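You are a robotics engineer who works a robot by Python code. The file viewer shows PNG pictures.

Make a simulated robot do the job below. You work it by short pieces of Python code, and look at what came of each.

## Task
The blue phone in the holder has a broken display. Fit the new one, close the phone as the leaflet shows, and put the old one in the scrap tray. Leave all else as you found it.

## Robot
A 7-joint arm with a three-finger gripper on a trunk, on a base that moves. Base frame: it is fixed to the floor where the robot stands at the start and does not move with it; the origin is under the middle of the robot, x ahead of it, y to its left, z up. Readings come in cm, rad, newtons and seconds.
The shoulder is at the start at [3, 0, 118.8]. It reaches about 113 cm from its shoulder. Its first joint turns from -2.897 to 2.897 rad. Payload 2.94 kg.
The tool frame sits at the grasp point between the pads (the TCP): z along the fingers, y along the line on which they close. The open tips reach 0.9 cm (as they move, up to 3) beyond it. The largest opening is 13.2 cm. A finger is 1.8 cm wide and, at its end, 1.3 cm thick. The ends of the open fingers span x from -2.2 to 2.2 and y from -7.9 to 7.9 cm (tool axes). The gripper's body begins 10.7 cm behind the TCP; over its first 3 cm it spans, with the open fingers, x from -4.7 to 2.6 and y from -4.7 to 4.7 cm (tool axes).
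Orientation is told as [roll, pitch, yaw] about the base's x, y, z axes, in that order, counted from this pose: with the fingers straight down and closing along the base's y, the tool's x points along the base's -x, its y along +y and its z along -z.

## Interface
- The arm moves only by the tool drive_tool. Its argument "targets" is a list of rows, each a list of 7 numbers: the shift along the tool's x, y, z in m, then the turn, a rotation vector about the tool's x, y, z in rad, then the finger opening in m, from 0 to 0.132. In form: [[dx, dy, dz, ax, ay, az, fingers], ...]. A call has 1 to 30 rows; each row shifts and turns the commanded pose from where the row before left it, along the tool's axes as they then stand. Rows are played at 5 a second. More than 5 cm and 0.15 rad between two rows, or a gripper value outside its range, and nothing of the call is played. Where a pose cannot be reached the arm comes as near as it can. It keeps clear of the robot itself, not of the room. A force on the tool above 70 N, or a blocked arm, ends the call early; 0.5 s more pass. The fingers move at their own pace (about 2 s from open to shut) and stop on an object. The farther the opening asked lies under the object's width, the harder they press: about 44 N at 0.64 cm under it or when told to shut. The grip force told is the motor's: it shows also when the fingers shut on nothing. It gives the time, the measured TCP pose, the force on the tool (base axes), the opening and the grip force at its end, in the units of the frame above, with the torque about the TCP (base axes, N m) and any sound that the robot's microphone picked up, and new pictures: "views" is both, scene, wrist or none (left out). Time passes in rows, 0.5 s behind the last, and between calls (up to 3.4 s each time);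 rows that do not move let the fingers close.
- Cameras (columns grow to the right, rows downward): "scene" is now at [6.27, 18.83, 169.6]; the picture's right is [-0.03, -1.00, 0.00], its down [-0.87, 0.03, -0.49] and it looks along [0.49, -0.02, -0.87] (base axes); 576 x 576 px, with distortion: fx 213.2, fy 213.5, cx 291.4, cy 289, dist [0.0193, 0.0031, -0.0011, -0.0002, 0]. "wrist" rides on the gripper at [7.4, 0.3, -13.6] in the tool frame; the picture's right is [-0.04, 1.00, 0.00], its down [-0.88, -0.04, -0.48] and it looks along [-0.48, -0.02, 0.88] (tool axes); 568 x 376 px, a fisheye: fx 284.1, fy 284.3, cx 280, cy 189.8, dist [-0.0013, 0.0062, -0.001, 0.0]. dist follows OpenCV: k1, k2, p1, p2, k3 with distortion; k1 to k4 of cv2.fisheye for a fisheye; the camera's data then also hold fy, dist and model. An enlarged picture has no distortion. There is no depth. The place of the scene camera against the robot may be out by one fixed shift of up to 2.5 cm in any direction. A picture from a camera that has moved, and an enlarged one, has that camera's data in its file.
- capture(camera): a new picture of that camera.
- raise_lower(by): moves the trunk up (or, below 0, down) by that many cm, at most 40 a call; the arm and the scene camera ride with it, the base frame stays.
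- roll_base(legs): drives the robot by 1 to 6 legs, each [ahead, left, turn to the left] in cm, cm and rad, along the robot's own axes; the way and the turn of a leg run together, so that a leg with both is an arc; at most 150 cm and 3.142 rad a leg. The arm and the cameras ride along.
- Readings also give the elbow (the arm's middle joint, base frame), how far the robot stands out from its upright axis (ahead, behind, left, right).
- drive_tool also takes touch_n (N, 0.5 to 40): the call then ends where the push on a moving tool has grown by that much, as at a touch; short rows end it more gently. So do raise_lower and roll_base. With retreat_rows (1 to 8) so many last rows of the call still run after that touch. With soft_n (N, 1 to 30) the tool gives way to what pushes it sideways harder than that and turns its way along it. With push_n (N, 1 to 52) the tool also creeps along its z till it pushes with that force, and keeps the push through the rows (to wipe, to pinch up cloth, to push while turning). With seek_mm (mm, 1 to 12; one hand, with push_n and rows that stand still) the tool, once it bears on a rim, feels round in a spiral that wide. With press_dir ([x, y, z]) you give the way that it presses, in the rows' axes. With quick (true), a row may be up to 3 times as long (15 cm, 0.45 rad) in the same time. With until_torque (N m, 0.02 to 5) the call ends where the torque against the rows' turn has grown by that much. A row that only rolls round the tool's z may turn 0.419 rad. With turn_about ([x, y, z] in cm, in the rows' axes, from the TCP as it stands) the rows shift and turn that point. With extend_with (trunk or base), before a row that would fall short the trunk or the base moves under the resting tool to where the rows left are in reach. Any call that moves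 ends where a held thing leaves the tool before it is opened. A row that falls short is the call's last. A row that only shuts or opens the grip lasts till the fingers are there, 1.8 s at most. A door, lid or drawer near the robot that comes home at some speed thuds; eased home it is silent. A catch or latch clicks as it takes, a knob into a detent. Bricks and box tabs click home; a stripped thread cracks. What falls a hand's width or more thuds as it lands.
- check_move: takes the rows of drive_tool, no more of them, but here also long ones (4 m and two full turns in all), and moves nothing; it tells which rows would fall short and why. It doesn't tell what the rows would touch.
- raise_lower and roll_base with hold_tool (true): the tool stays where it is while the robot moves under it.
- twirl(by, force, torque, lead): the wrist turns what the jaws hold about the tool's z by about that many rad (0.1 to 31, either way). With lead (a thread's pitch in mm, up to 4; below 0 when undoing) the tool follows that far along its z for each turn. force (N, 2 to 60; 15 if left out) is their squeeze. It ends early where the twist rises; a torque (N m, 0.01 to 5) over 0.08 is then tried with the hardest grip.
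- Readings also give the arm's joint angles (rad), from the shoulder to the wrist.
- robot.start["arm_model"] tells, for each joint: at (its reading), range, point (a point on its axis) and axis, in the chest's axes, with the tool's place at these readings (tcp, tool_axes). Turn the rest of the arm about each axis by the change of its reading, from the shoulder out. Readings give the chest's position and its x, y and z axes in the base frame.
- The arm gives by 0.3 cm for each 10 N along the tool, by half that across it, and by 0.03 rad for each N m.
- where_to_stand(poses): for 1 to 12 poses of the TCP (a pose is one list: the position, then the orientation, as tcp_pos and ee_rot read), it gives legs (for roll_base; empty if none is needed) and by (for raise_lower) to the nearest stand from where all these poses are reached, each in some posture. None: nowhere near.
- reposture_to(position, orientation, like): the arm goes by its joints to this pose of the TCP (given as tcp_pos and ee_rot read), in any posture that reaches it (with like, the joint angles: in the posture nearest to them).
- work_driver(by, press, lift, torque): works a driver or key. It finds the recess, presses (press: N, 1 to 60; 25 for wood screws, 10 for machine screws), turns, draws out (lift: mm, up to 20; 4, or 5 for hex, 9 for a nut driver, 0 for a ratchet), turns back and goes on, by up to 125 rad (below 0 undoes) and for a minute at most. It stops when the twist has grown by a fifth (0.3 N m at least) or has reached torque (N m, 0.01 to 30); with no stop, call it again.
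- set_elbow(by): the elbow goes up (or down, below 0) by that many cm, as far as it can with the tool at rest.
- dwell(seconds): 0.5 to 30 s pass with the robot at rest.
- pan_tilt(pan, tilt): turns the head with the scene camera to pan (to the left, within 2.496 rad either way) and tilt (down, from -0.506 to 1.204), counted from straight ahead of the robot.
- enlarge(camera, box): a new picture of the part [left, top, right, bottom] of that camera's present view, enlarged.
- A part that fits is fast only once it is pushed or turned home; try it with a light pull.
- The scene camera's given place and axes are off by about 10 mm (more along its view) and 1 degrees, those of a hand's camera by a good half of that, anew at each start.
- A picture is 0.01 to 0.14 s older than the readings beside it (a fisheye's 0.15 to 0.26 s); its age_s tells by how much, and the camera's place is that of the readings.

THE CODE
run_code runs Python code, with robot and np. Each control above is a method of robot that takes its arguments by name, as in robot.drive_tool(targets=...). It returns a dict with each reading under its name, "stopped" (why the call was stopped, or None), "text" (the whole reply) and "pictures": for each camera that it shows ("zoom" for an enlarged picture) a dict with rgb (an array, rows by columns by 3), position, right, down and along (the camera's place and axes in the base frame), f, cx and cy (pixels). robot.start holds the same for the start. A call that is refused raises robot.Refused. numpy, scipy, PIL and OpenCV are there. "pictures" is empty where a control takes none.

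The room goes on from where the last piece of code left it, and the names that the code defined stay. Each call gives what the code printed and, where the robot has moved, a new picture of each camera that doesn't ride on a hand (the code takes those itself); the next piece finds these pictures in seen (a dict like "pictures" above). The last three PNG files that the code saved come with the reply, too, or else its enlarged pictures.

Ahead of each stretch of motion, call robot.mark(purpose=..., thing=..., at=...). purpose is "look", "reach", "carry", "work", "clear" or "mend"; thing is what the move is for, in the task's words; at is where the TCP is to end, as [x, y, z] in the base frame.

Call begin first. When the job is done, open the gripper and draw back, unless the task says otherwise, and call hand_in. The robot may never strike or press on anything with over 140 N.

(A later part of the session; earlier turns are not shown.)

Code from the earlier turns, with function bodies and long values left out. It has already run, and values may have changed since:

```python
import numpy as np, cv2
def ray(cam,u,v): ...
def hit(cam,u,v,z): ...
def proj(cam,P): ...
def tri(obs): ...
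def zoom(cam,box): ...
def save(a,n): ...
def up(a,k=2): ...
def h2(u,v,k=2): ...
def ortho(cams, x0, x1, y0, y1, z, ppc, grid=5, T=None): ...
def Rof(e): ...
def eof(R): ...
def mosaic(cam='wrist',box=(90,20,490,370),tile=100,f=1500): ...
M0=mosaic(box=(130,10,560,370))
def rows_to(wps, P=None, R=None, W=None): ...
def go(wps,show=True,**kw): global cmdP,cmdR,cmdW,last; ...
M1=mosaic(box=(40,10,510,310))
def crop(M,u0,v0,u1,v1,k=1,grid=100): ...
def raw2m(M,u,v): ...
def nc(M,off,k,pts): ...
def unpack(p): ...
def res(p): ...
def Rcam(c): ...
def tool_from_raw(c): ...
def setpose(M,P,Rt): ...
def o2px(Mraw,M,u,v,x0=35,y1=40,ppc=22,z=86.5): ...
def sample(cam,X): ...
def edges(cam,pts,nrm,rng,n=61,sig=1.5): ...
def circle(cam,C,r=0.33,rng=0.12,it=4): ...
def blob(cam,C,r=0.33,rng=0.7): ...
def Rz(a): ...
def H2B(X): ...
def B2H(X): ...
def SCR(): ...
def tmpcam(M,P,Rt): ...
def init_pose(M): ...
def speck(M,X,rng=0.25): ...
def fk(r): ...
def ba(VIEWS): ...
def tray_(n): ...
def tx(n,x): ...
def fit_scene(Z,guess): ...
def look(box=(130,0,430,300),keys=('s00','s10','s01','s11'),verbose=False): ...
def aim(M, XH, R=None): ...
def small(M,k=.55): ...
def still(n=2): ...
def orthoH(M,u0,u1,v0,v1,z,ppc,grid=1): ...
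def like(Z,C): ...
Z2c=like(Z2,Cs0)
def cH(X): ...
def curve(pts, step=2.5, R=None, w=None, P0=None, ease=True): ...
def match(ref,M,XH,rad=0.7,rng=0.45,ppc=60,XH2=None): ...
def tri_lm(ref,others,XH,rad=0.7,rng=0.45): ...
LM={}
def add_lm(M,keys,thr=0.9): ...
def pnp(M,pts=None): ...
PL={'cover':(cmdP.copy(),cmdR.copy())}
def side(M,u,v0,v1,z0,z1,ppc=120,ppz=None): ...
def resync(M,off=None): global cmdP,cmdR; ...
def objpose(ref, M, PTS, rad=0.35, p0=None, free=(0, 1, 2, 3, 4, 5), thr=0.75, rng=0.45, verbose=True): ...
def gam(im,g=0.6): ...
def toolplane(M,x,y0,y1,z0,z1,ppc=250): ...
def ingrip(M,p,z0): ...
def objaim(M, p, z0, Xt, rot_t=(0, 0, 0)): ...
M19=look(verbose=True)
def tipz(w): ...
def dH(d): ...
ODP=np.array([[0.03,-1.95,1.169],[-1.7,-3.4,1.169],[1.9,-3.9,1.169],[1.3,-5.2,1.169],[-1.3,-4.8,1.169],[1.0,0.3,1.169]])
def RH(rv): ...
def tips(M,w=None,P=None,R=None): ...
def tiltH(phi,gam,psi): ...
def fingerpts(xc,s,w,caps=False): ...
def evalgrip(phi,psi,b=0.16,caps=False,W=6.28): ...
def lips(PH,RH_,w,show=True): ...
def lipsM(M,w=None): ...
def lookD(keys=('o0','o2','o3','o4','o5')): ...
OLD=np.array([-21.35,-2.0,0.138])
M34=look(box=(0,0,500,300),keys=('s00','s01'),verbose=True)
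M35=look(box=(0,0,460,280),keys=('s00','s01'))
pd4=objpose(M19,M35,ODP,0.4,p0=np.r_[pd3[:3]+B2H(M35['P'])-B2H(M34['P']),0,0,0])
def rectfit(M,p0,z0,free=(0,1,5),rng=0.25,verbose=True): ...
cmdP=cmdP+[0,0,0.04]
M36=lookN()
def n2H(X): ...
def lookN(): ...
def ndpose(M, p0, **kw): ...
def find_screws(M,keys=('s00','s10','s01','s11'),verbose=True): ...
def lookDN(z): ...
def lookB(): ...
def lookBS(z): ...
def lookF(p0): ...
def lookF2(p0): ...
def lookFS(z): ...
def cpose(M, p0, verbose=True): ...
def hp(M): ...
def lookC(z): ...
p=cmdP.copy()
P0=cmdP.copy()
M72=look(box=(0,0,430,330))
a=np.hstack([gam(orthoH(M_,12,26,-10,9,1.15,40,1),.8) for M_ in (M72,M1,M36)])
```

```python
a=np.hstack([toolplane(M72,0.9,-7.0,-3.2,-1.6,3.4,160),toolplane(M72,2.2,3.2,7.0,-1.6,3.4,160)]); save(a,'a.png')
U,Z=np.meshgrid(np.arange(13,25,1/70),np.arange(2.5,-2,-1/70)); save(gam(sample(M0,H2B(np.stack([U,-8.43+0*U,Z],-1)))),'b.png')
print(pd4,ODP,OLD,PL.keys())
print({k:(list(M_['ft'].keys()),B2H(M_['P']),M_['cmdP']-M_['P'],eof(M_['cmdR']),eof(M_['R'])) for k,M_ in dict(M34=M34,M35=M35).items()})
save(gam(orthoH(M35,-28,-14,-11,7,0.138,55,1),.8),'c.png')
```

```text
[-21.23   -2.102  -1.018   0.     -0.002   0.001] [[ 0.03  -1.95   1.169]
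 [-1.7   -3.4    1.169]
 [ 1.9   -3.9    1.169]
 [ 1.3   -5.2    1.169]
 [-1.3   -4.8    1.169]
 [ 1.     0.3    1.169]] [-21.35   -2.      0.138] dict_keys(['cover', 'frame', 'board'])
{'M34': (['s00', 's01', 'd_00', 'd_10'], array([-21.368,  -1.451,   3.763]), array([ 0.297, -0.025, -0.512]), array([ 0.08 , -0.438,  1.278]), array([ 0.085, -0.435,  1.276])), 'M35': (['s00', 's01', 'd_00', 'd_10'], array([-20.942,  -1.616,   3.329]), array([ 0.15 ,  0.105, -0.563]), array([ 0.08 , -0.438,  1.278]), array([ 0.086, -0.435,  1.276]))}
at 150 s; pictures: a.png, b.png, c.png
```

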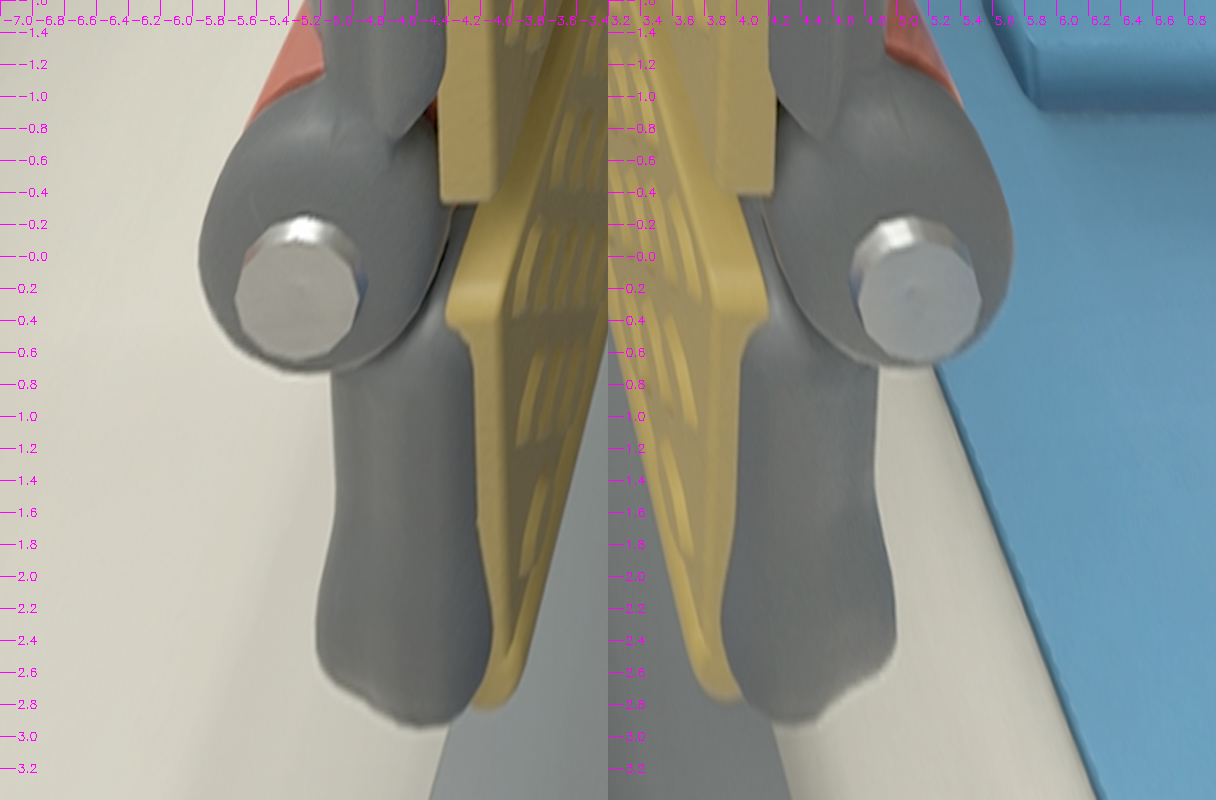

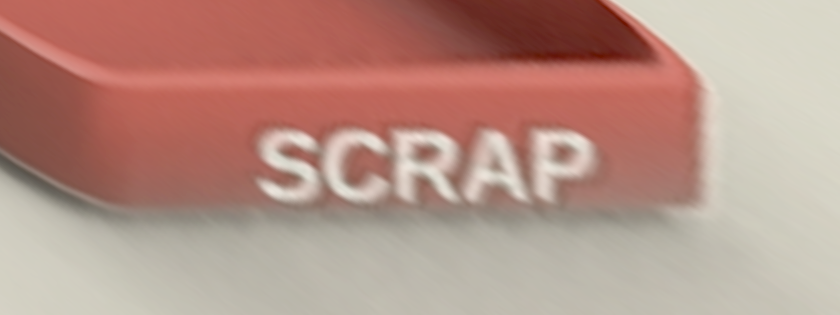

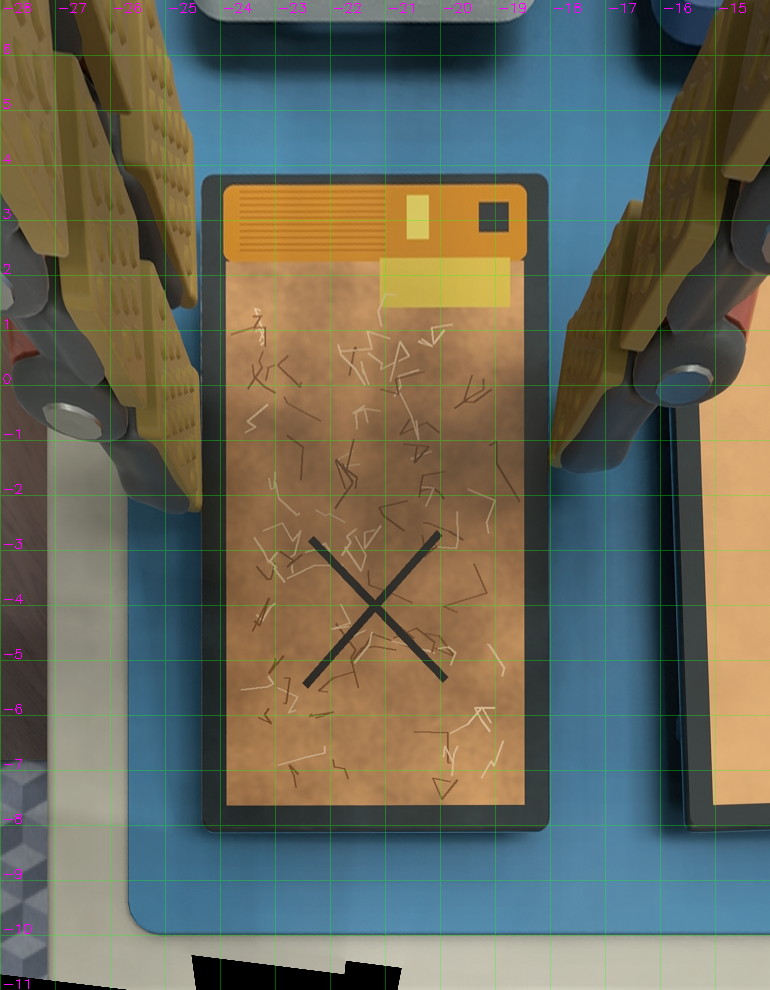

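```python
XO=np.array([-21.21,-2.10,2.68]); OFF2=np.array([0.25,0.05,-0.5])
pO=H2B(XO)+OFF2; RO=Rof([-0.005,-0.002,1.365])
robot.mark(purpose='reach',thing='old display',at=[float(x) for x in pO])
r=go(curve([cmdP+dH([-6,-.6,1.0]),pO+[0,0,4.5],pO+[0,0,1.0]],3.0,RO,7.2)+[still(3)])
M73=look(box=(30,0,470,300),keys=None); setpose(M73,M73['cmdP']-OFF2,M73['R'])
print({k:v[0] for k,v in LM.items()})
try:
    find_screws(M73,('s00','s01'),True); add_lm(M73,['m_fr','m_fl']); pnp(M73)
except Exception as e: print('err',e)
po1=objpose(M19,M73,ODP,p0=pd4); ingrip(M73,po1,1.169); tips(M73)
save(small(M73,.5),'a.png'); save(gam(orthoH(M73,-28,-14,-11,7,1.169+po1[2],55,1),.8),'b.png')
```

```text
cmd [45.334 14.439 89.051] [-0.005 -0.002  1.365] 7.2 | stopped None
t: 152.3 tcp_pos: [45.01, 14.29, 89.41] ee_rot: [0.002, -0.002, 1.364] wrist_force: [0.0, -0.5, -0.1] mean force: [-0.39, 0.02, 0.04] torque: [-0.02, -0.02, -0.02] gripper_width: 7.25 gripper_force: 0.1
{'m_fr': array([-8.141, -9.415, -0.883]), 'm2_fl': array([-6.82, 11.8 , -0.83]), 'm_br': array([-8.134, 20.782, -0.824]), 'm2_bl': array([-6.822, 19.563, -0.826]), 'm_fl': array([-25.752,  -9.431,  -0.855]), 'm2_br': array([26.133, 19.545, -0.778]), 'd_00': array([-15.05 ,  -7.55 ,   0.138]), 'd_10': array([-9.656, -7.398,  0.138]), 'd_y': array([-11.9  ,   3.2  ,   0.138]), 'f_fl': array([-1.38 ,  4.75 ,  1.735]), 'f_sim': array([1.4  , 1.2  , 1.735]), 'w_r': array([ 3.28, -0.6 ,  1.46]), 'w_l': array([-3.28, -0.6 ,  1.46]), 'w_tr': array([3.  , 6.5 , 1.46]), 'o0': array([ 0.03 , -1.95 ,  1.169]), 'o1': array([-1.7  , -3.4  ,  1.169]), 'o2': array([ 1.9  , -3.9  ,  1.169]), 'o3': array([ 1.3  , -5.2  ,  1.169]), 'o4': array([-1.3  , -4.8  ,  1.169]), 'o5': array([1.   , 0.3  , 1.169]), 'n_y': array([-11.929,   3.179,   0.138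]), 'n_k': array([-10.55 ,   3.228,   0.138]), 'r_l': array([-2.109, -6.09 ,  1.13 ]), 'r_r': array([ 2.104, -6.091,  1.124]), 'w_r2': array([ 3.28, -0.6 ,  1.46]), 'r_l2': array([-2.109, -6.09 ,  1.13 ]), 'r_r2': array([ 2.104, -6.091,  1.124])}
s00 [-4.358 -8.199  0.   ] 0.295 0.0021 True
s01 [-4.247  8.434  0.   ] 0.297 0.0026 True
m_fr [0.066 0.064 0.   ] 0.979
m_fl [-0.048  0.116  0.   ] 0.978
pnp 4 H [-21.22   -2.166   3.538] rot [-0.0013, 0.003, 1.366] chi 2.07 cmd-vis [ 0.274  0.112 -0.358]
obj shift [-21.257  -2.132  -1.117] rot [0.0007, -0.0061, 0.0014] n 6 rms 0.07
in grip [-0.045  0.042  3.485] [0.0037, -0.0047, 0.0012]
A+ [-24.841  -4.375   0.71 ]  A- [-24.842  -2.575   0.705]  B+ [-24.842  -1.775   0.702]  B- [-24.842   0.025   0.697]  T+ [-17.592  -3.074   0.716]  T- [-17.592  -1.274   0.711]
at 152 s; pictures: scene, a.png, b.png
```

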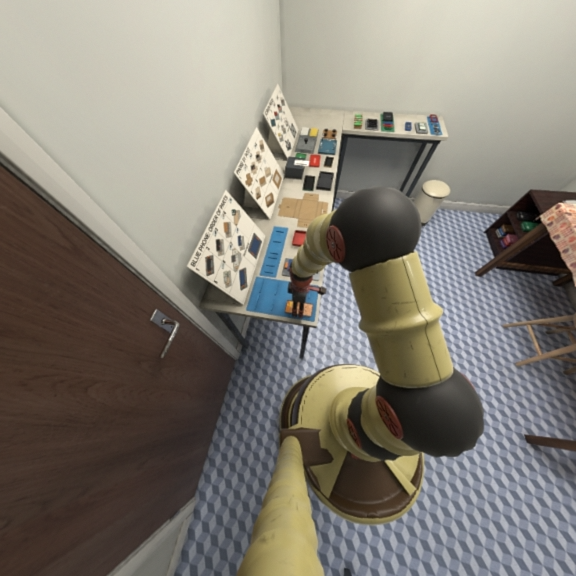

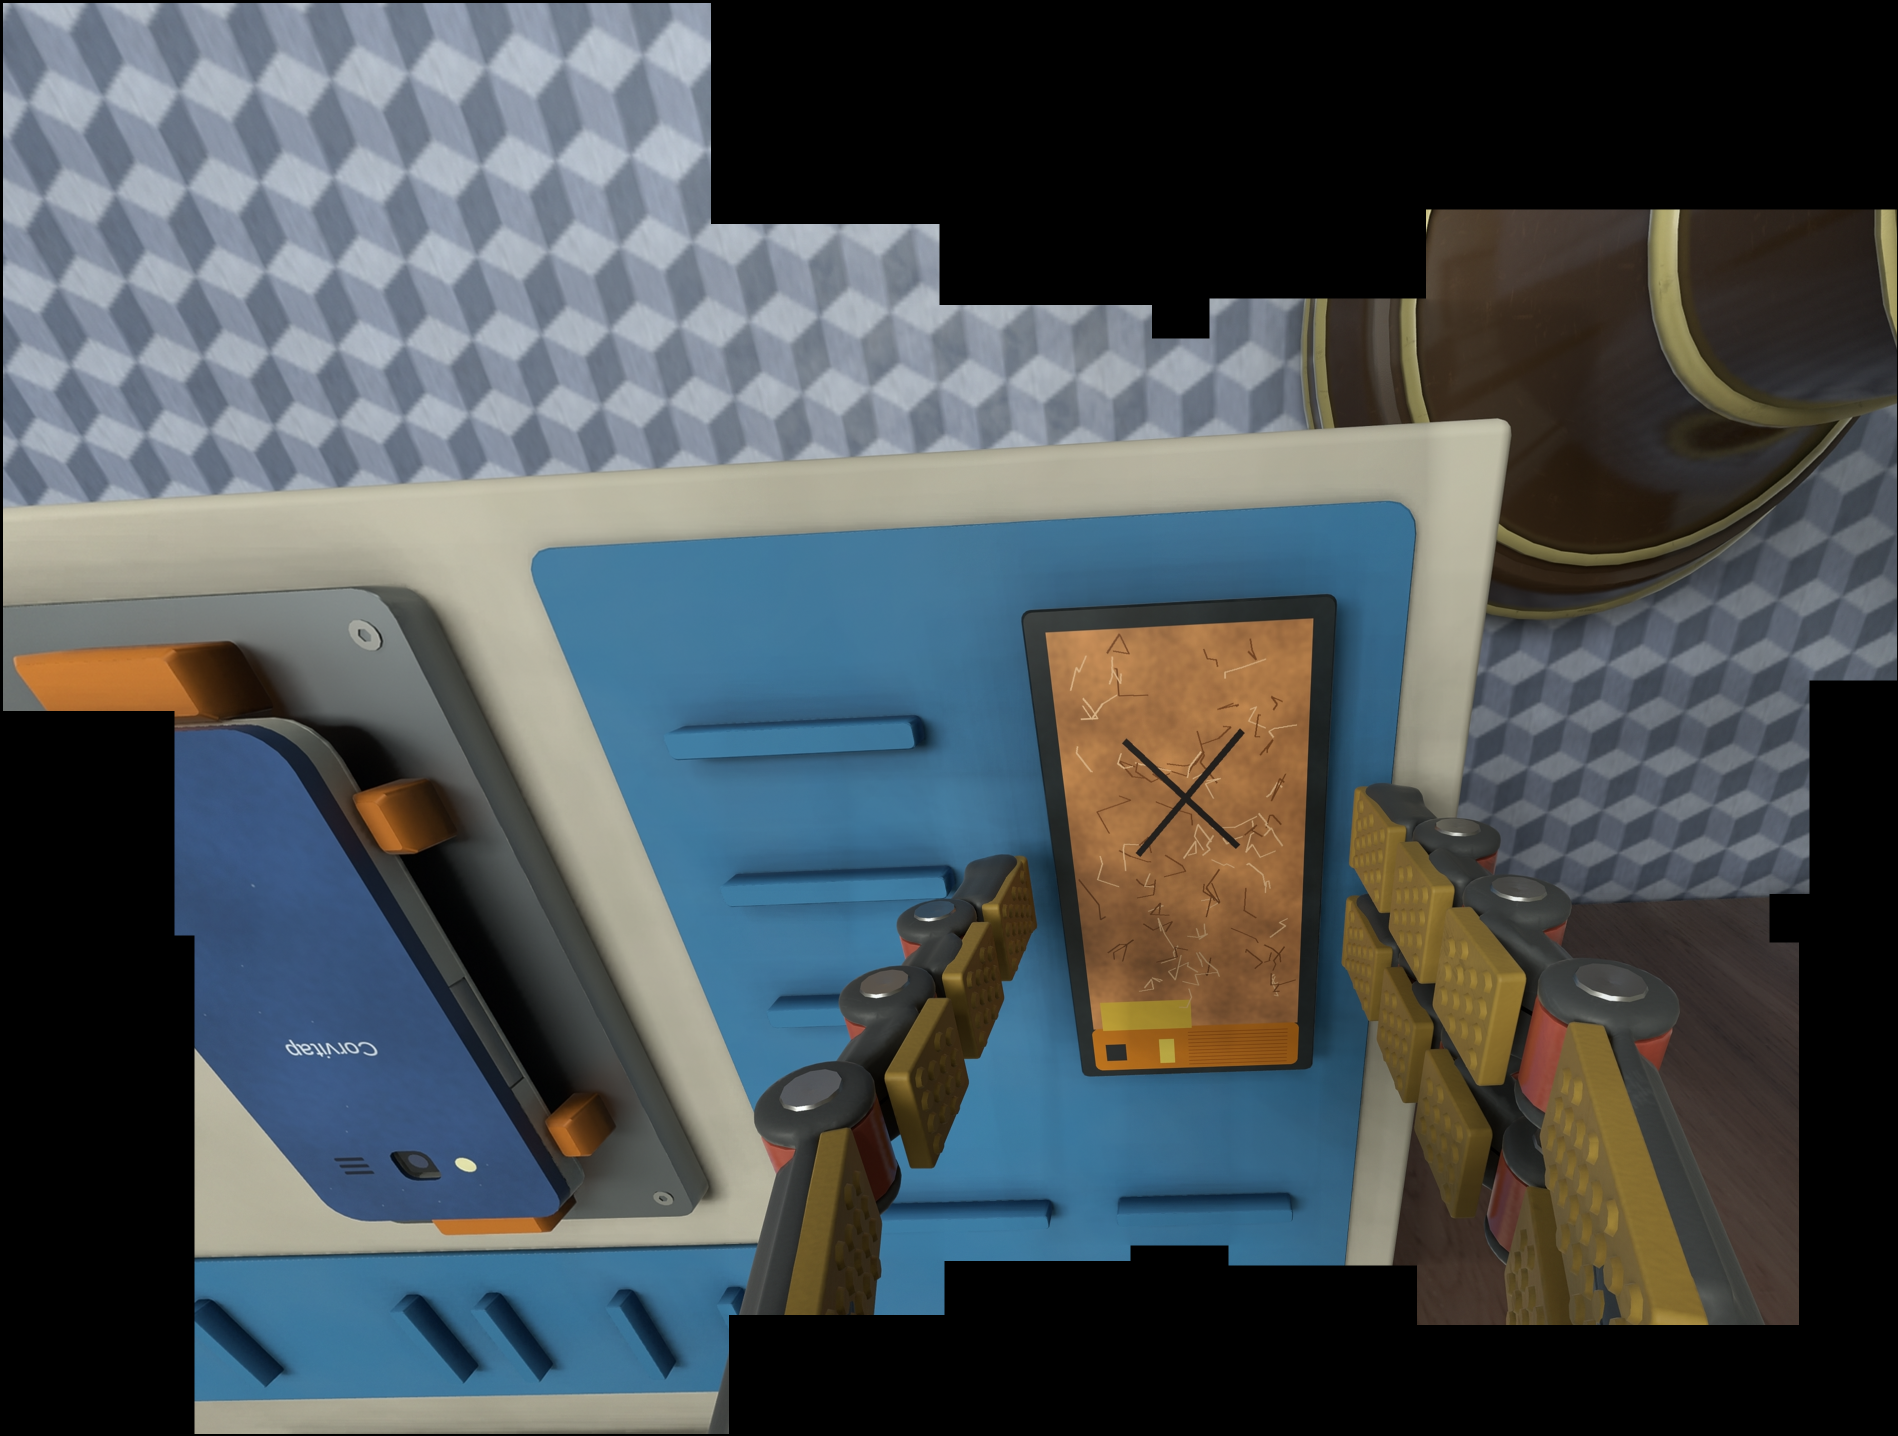

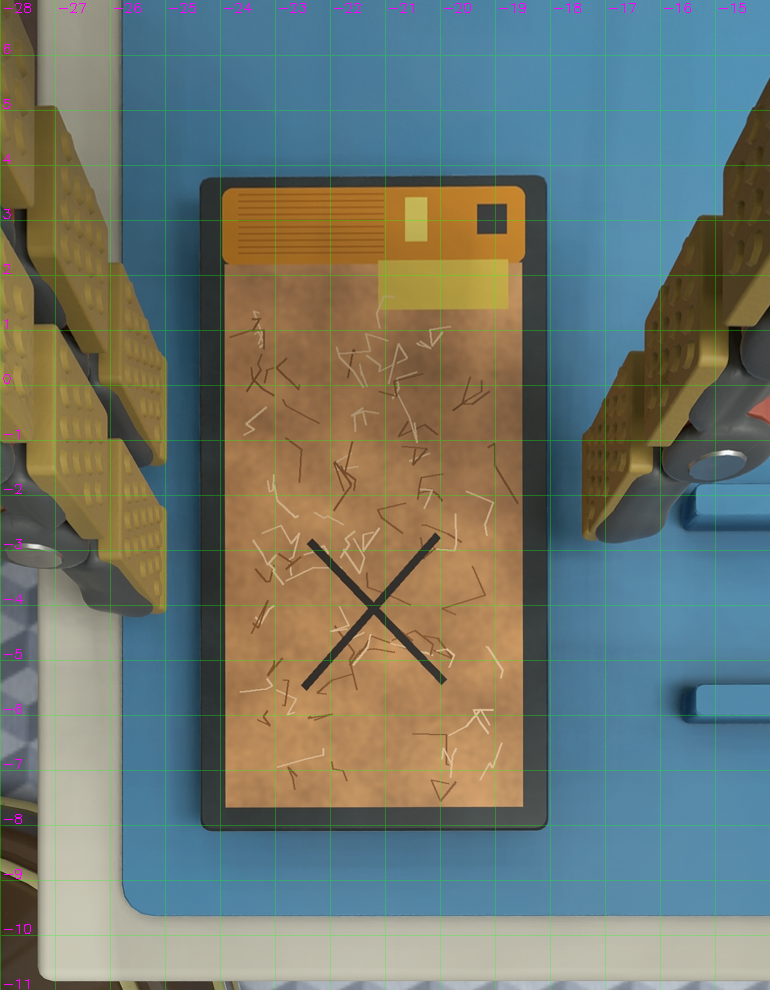

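```python
r=go([(cmdP+[0,0,-1.03],None,None,.35),still(1),(None,None,5.98,1,1),still(4)])
def lookO(p0):
    M=look(box=(30,0,470,300),keys=None); setpose(M,M['cmdP']-OFF2,M['R'])
    find_screws(M,('s00','s01'),False); add_lm(M,['m_fr']); pnp(M)
    p=objpose(M19,M,ODP,p0=p0); ingrip(M,p,1.169); tips(M); return M,p
M74,po2=lookO(po1); save(small(M74,.5),'a.png')
```

```text
cmd [45.334 14.439 88.021] [-0.005 -0.002  1.365] 5.98 | stopped None
t: 154.9 tcp_pos: [45.17, 14.28, 88.47] ee_rot: [0.0, 0.0, 1.364] wrist_force: [-0.4, 1.2, 2.1] mean force: [-0.3, 0.06, 1.17] torque: [0.01, 0.04, 0.01] gripper_width: 6.38 gripper_force: 20.4
m_fr [-0.067  0.007  0.   ] 0.976
pnp 3 H [-21.252  -1.998   2.677] rot [-0.0069, 0.0101, 1.3594] chi 0.69 cmd-vis [ 0.27  -0.058 -0.527]
obj shift [-21.26   -2.036  -1.04 ] rot [-0.0055, -0.0139, -0.0091] n 6 rms 0.07
in grip [0.012 0.025 2.548] [0.0047, -0.007, -0.0026]
A+ [-24.436  -4.207  -0.259]  A- [-24.424  -2.408  -0.277]  B+ [-24.419  -1.608  -0.286]  B- [-24.407   0.192  -0.304]  T+ [-18.048  -2.949  -0.228]  T- [-18.036  -1.149  -0.246]
at 155 s; pictures: scene, a.png
```

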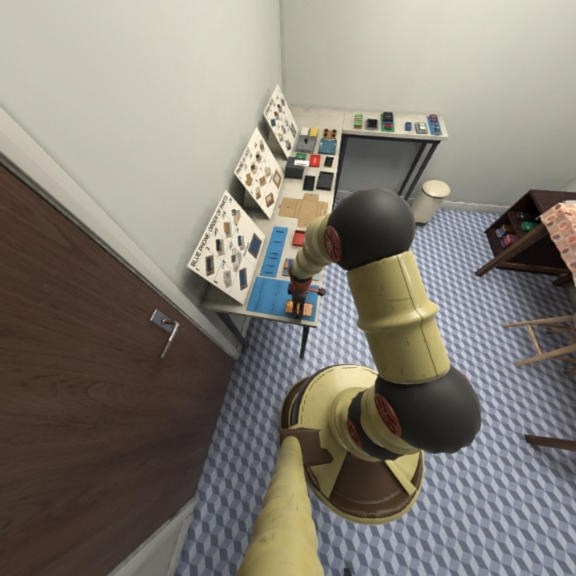

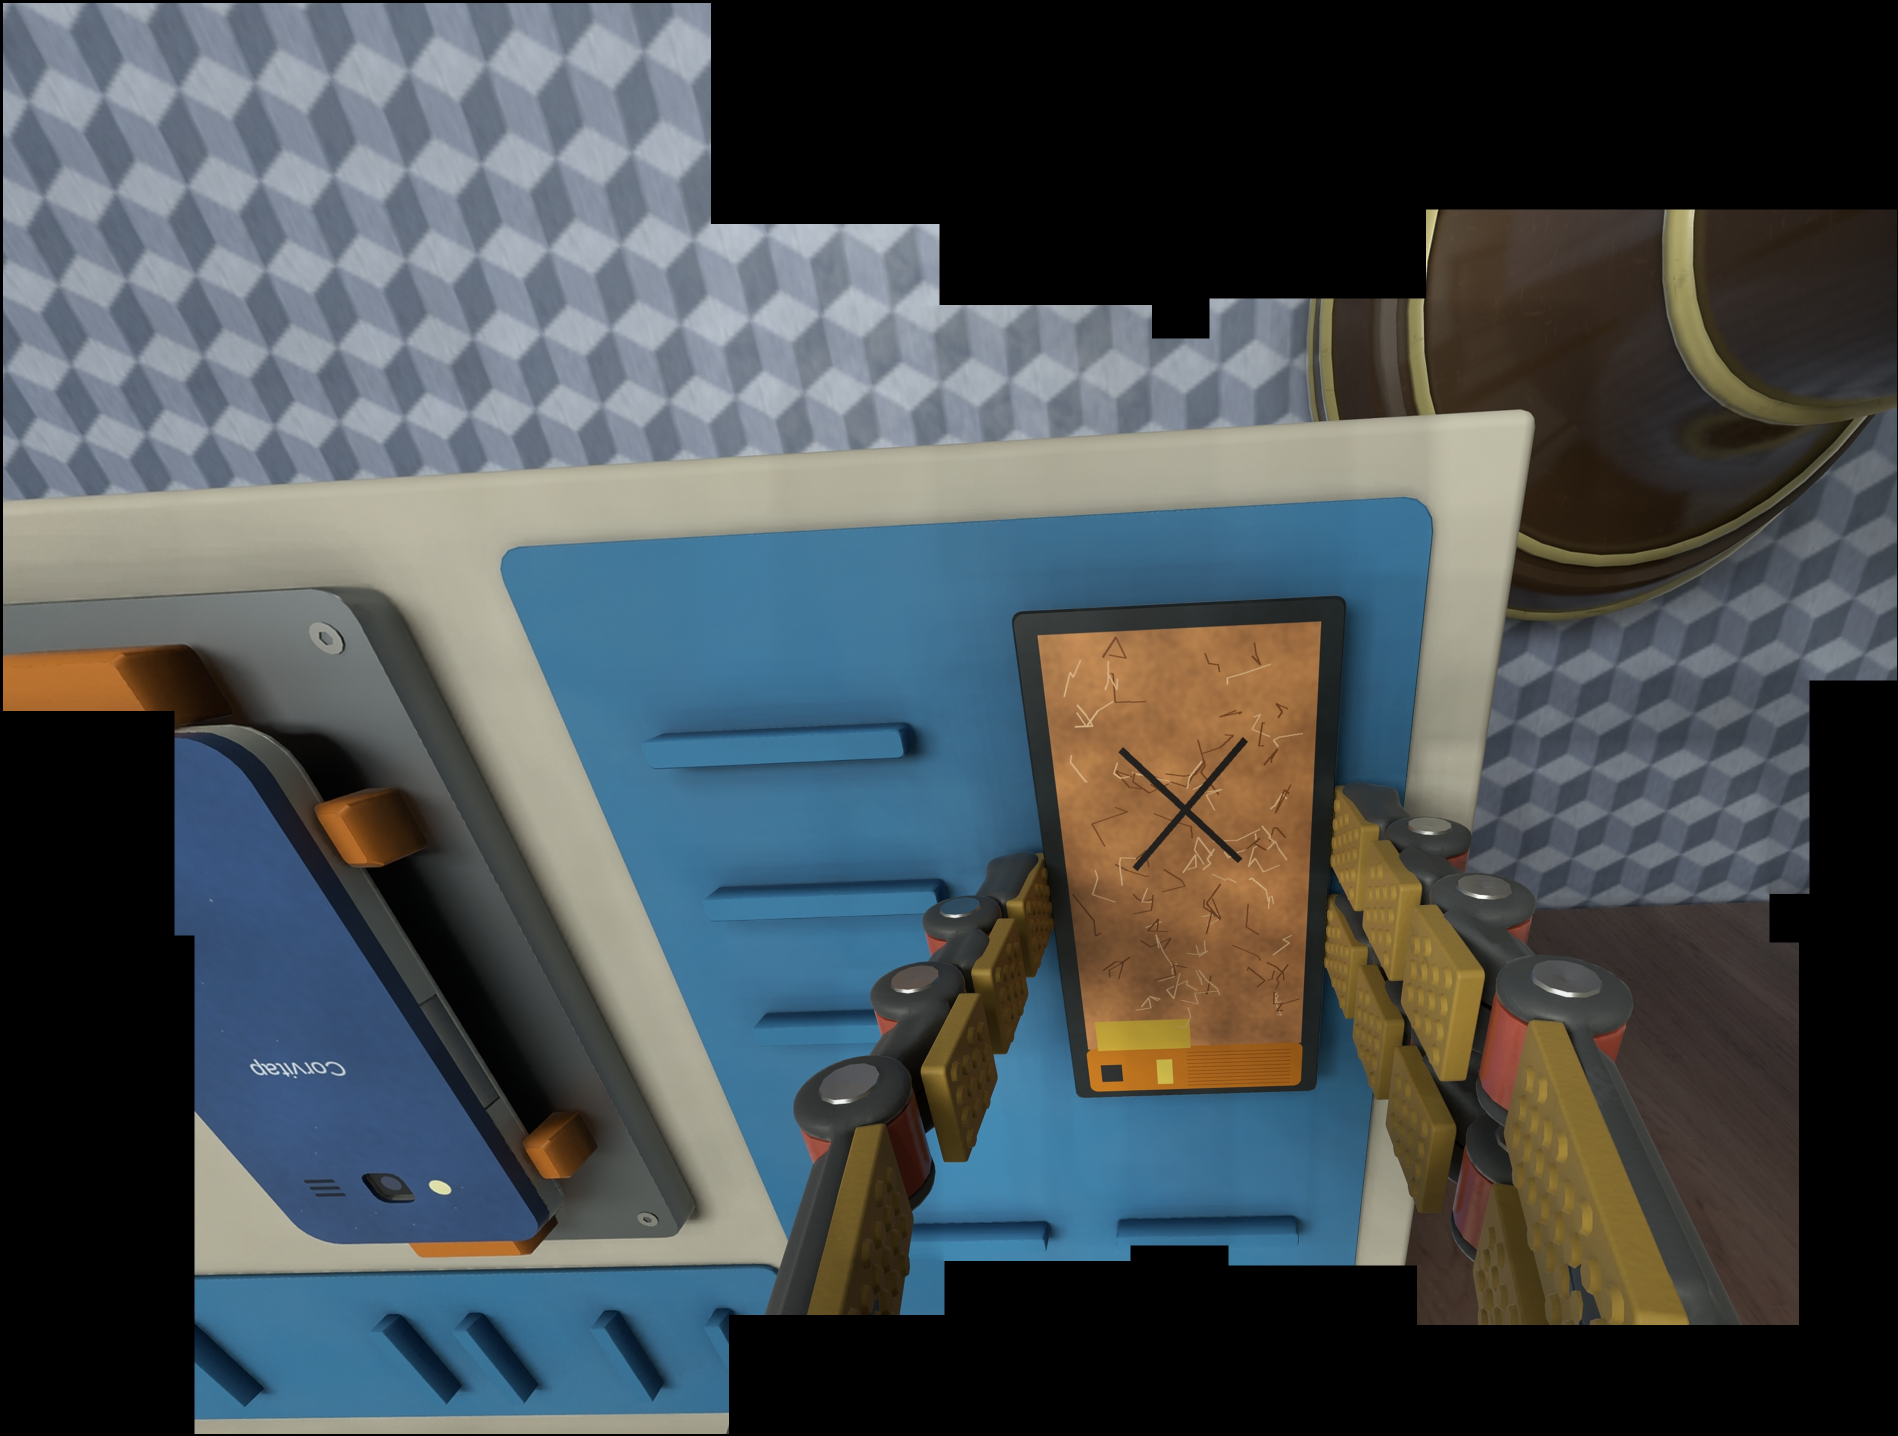

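```python
XT=np.array([18.9,-0.5,4.7]); pT=H2B(XT)+[0.26,0.03,-0.42]
wps=curve([cmdP+[0,0,7.0],H2B([0,-1.2,9.5]),pT+[0,0,4.5],pT],3.6,None,None)+[still(3)]
rows=rows_to(wps)[0]; print(len(rows)); print([np.round(B2H(w[0]-OFF2)[[0,2]],1).tolist() for w in wps[:-1]])
ck=robot.check_move(targets=rows); print(ck['text'])
```

```text
19
[[-20.9, 4.0], [-19.6, 5.4], [-17.5, 6.6], [-14.9, 7.4], [-11.9, 8.1], [-8.6, 8.5], [-5.2, 8.8], [-1.7, 8.9], [1.9, 8.9], [5.3, 8.8], [8.6, 8.6], [11.7, 8.2], [14.4, 7.7], [16.7, 7.0], [18.3, 6.0], [18.9, 4.8]]
every row is in reach
at 155 s; pictures: scene
```

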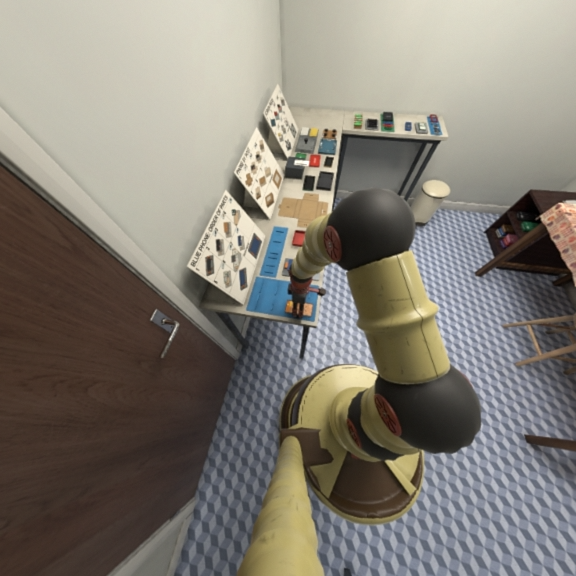

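```python
robot.mark(purpose='carry',thing='old display',at=[float(x) for x in pT+[0,0,-2.5]])
r=go(wps)
M75=look(box=(100,0,540,300),keys=None); setpose(M75,M75['cmdP']-OFF2,M75['R'])
find_screws(M75,('s10','s11'),True)
try: add_lm(M75,['m2_br'],thr=0.85)
except Exception as e: print(e)
pnp(M75); X0=B2H(M75['P'])
po3=objpose(M19,M75,ODP,p0=[X0[0],X0[1],X0[2]-2.548-1.169,0,0,0]); ingrip(M75,po3,1.169); tips(M75)
save(small(M75,.5),'a.png'); save(gam(orthoH(M75,12,26,-10,9,1.2,60,1),.8),'b.png')
```

```text
cmd [84.941  7.825 90.151] [-0.005 -0.002  1.365] 5.98 | stopped None
t: 159.6 tcp_pos: [84.63, 7.81, 90.35] ee_rot: [0.001, -0.002, 1.364] wrist_force: [-1.0, 0.8, -0.8] mean force: [-0.16, -0.05, -0.32] torque: [-0.01, 0.01, 0.02] gripper_width: 6.38 gripper_force: 20.1
s10 [ 4.52  -8.288  0.   ] 0.295 0.003 True
s11 [4.443 8.428 0.   ] 0.299 0.0018 True
m2_br [-0.433  0.433  0.   ] 0.0
pnp 2 H [18.654 -0.487  4.595] rot [0.0018, 0.0019, 1.3643] chi 0.01 cmd-vis [ 0.498 -0.033 -0.315]
obj shift [18.619 -0.503  0.882] rot [0.004, -0.003, -0.0039] n 6 rms 0.06
in grip [0.012 0.03  2.545] [0.0059, -0.0048, -0.0023]
A+ [15.455 -2.687  1.669]  A- [15.458 -0.887  1.666]  B+ [15.459 -0.087  1.664]  B- [15.462  1.713  1.661]  T+ [21.837 -1.398  1.655]  T- [21.84   0.402  1.651]
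at 160 s; pictures: scene, b.png
```

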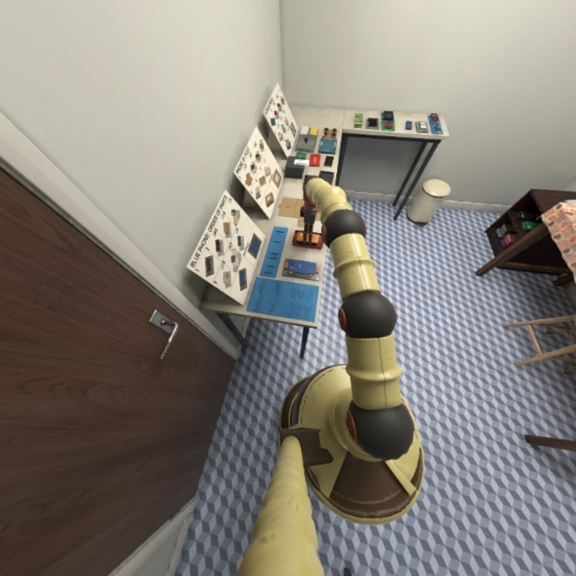

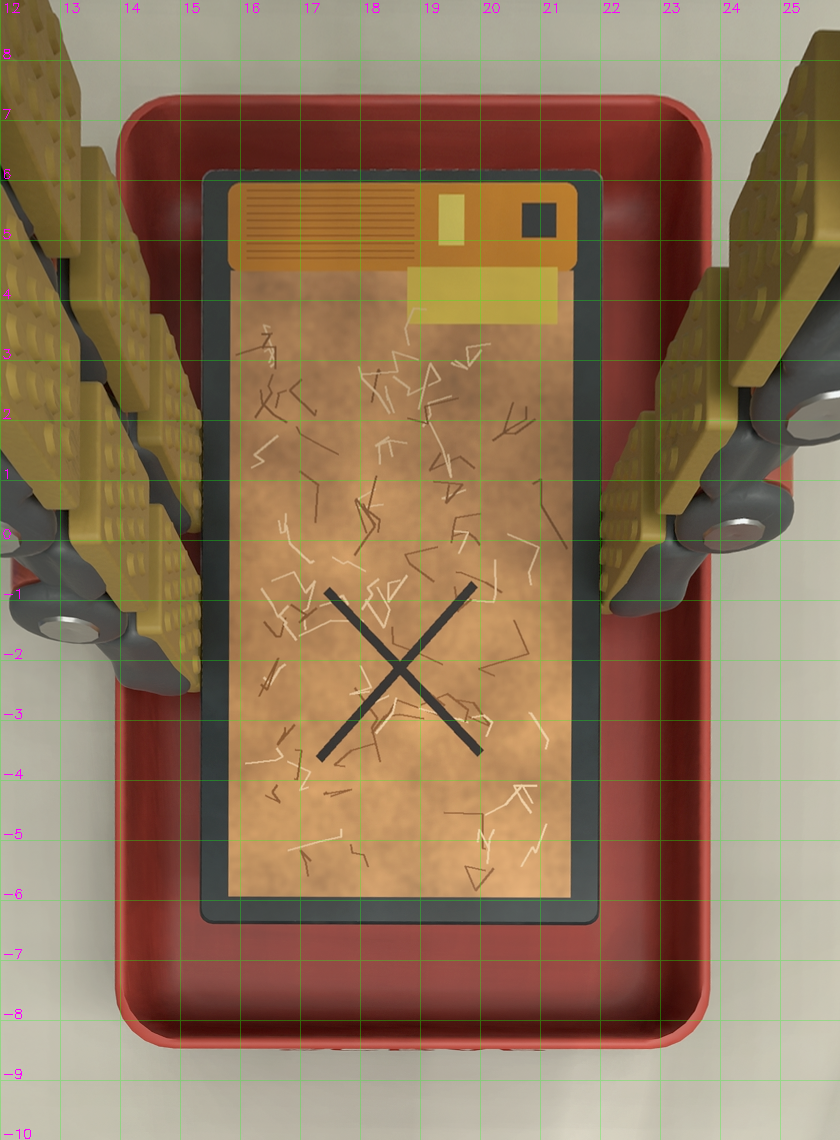

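```python
p1=cmdP+dH([0.23,0,-0.25]); p2=cmdP+dH([0.23,0,-1.9]); p3=cmdP+dH([0.23,0,-2.42])
r=go([(p1,None,None,.35),(p2,None,None,.45),(p3,None,None,.18),still(3)],touch_n=2.5)
def lookT():
    M=look(box=(100,0,568,300),keys=None); setpose(M,M['cmdP']-(M75['cmdP']-M75['P']),M['R'])
    find_screws(M,('s10','s11'),True); pnp(M); X0=B2H(M['P'])
    p=objpose(M19,M,ODP,p0=[X0[0],X0[1],X0[2]-2.548-1.169,0,0,0]); ingrip(M,p,1.169); tips(M)
    save(gam(orthoH(M,12,26,-10,9,1.2,60,1),.8),'b.png'); return M,p
M76,po4=lookT(); save(zoom('scene',[290,220,326,256]),'c.png')
```

```text
cmd [85.166  7.779 87.731] [-0.005 -0.002  1.365] 5.98 | stopped stopped in row 7: the force on the tool changed by as much as was asked; the commanded pose now lies on the row's line, as far along as the tool got
t: 161.4 tcp_pos: [84.81, 7.74, 88.66] ee_rot: [0.001, -0.002, 1.364] wrist_force: [0.1, -0.4, 0.0] torque: [0.0, -0.04, -0.04] gripper_width: 6.38 gripper_force: 20.5 stopped in row 7: the force on the tool changed by as much as was asked; the commanded pose now lies on the row's line, as far along as the tool got
s10 [ 4.929 -8.143  0.   ] 0.28 0.0024 True
s11 [4.876 7.764 0.   ] 0.284 0.0023 True
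pnp 2 H [18.903 -0.582  2.767] rot [0.002, 0.0017, 1.3639] chi 0.0 cmd-vis [ 0.499  0.064 -0.907]
obj shift [18.87  -0.6   -0.946] rot [0.0001, -0.0008, -0.0048] n 6 rms 0.08
in grip [0.014 0.027 2.544] [0.0018, -0.0028, -0.0028]
A+ [15.702 -2.78  -0.159]  A- [15.706 -0.98  -0.162]  B+ [15.707 -0.18  -0.163]  B- [15.711  1.62  -0.167]  T+ [22.085 -1.493 -0.174]  T- [22.088  0.307 -0.177]
at 161 s; pictures: scene, b.png, c.png
```

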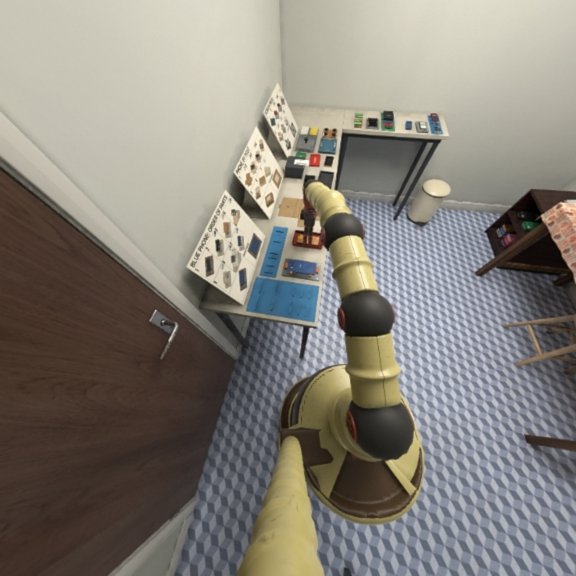

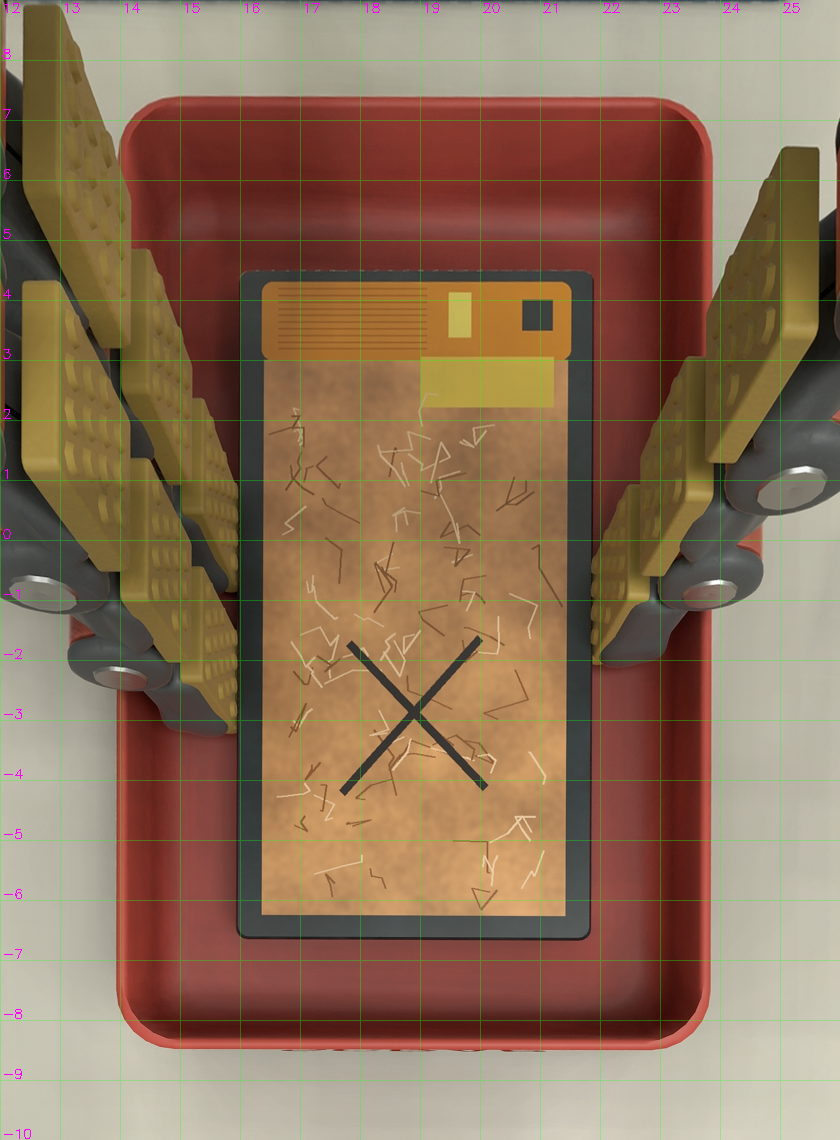

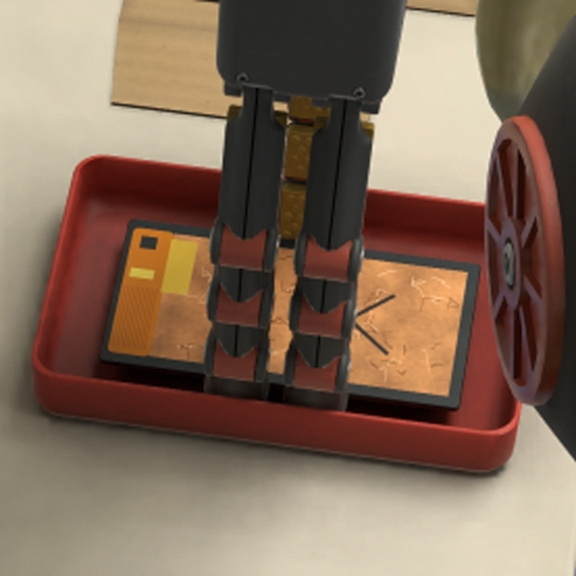

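```python
cmdP[2]=88.30
r=go([(cmdP+[0,0,-0.6],None,None,.12),still(3)],touch_n=3.5)
M77,po5=lookT(); save(zoom('scene',[290,220,326,256]),'c.png')
```

```text
cmd [85.166  7.779 87.7  ] [-0.005 -0.002  1.365] 5.98 | stopped stopped in row 5: the force on the tool changed by as much as was asked; the commanded pose now lies on the row's line, as far along as the tool got
t: 162.8 tcp_pos: [84.92, 7.86, 88.47] ee_rot: [0.0, -0.002, 1.364] wrist_force: [0.8, -0.8, -0.1] torque: [-0.01, -0.04, 0.01] gripper_width: 6.38 gripper_force: 19.9 stopped in row 5: the force on the tool changed by as much as was asked; the commanded pose now lies on the row's line, as far along as the tool got
s10 [ 4.851 -8.16   0.   ] 0.282 0.0027 True
s11 [4.79  7.817 0.   ] 0.285 0.0021 True
pnp 2 H [18.925 -0.568  2.669] rot [0.0008, 0.0025, 1.3643] chi 0.0 cmd-vis [ 0.474  0.054 -0.84 ]
obj shift [18.896 -0.587 -1.044] rot [-0.0006, -0.0022, -0.0044] n 6 rms 0.07
in grip [0.013 0.027 2.545] [0.0019, -0.003, -0.0028]
A+ [15.729 -2.77  -0.259]  A- [15.732 -0.97  -0.264]  B+ [15.733 -0.17  -0.266]  B- [15.736  1.63  -0.27 ]  T+ [22.111 -1.48  -0.268]  T- [22.114  0.32  -0.272]
at 163 s; pictures: scene, b.png, c.png
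```

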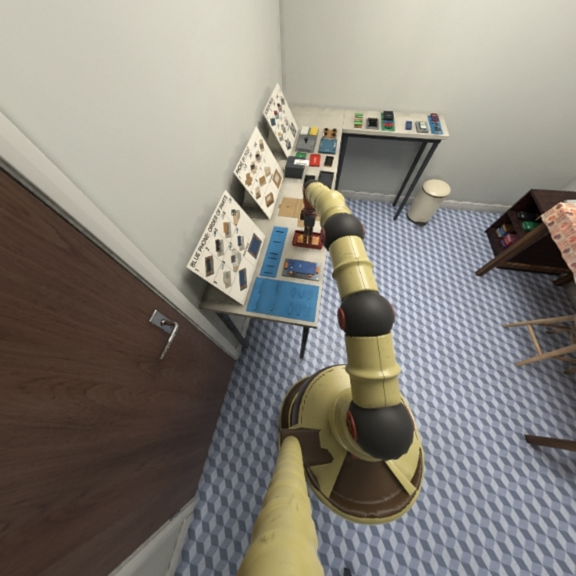

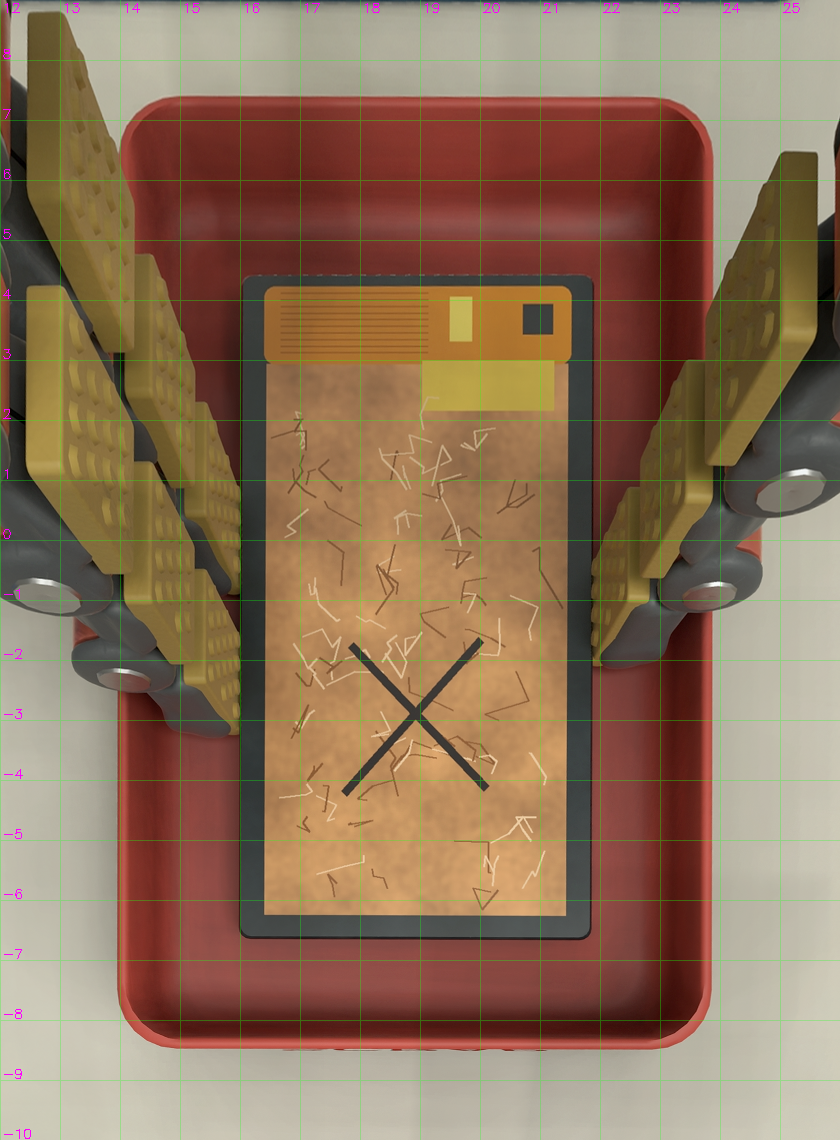

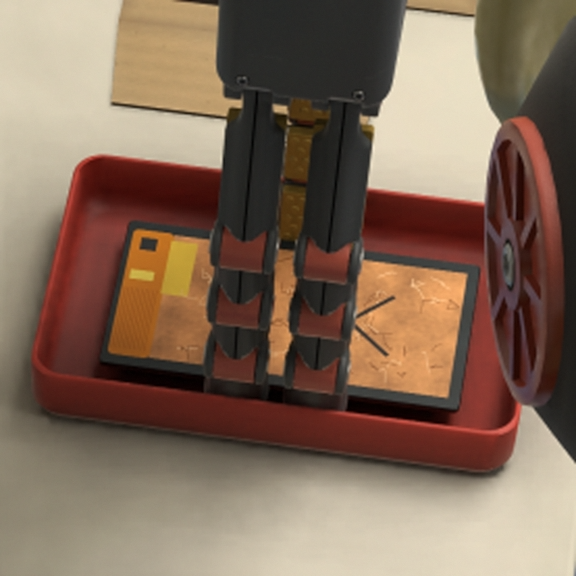

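```python
cmdP[2]=88.20
robot.mark(purpose='clear',thing='old display',at=[float(x) for x in cmdP+[0,0,12]])
r=go([(None,None,6.6,1,1),still(2)])
M78,po6=lookT(); save(zoom('scene',[290,220,326,256]),'c.png')
```

```text
cmd [85.166  7.779 88.2  ] [-0.005 -0.002  1.365] 6.6 | stopped None
t: 163.8 tcp_pos: [84.92, 7.83, 88.44] ee_rot: [0.0, 0.001, 1.363] wrist_force: [0.0, 0.5, 0.2] mean force: [-0.08, -0.07, 0.09] torque: [-0.02, -0.01, 0.02] gripper_width: 6.57 gripper_force: 0.1
s10 [ 4.359 -8.118  0.   ] 0.292 0.0024 True
s11 [4.317 8.41  0.   ] 0.295 0.0026 True
pnp 2 H [18.924 -0.613  2.651] rot [0.0018, 0.004, 1.3645] chi 0.0 cmd-vis [ 0.485  0.098 -0.321]
obj shift [18.792 -0.636 -1.009] rot [-0.0022, -0.009, -0.0041] n 6 rms 0.08
in grip [0.014 0.127 2.492] [0.0019, -0.0108, -0.0027]
A+ [15.63 -2.82 -0.25]  A- [15.633 -1.02  -0.257]  B+ [15.634 -0.22  -0.261]  B- [15.636  1.58  -0.268]  T+ [22.202 -1.529 -0.267]  T- [22.205  0.271 -0.275]
at 164 s; pictures: scene, b.png, c.png
```

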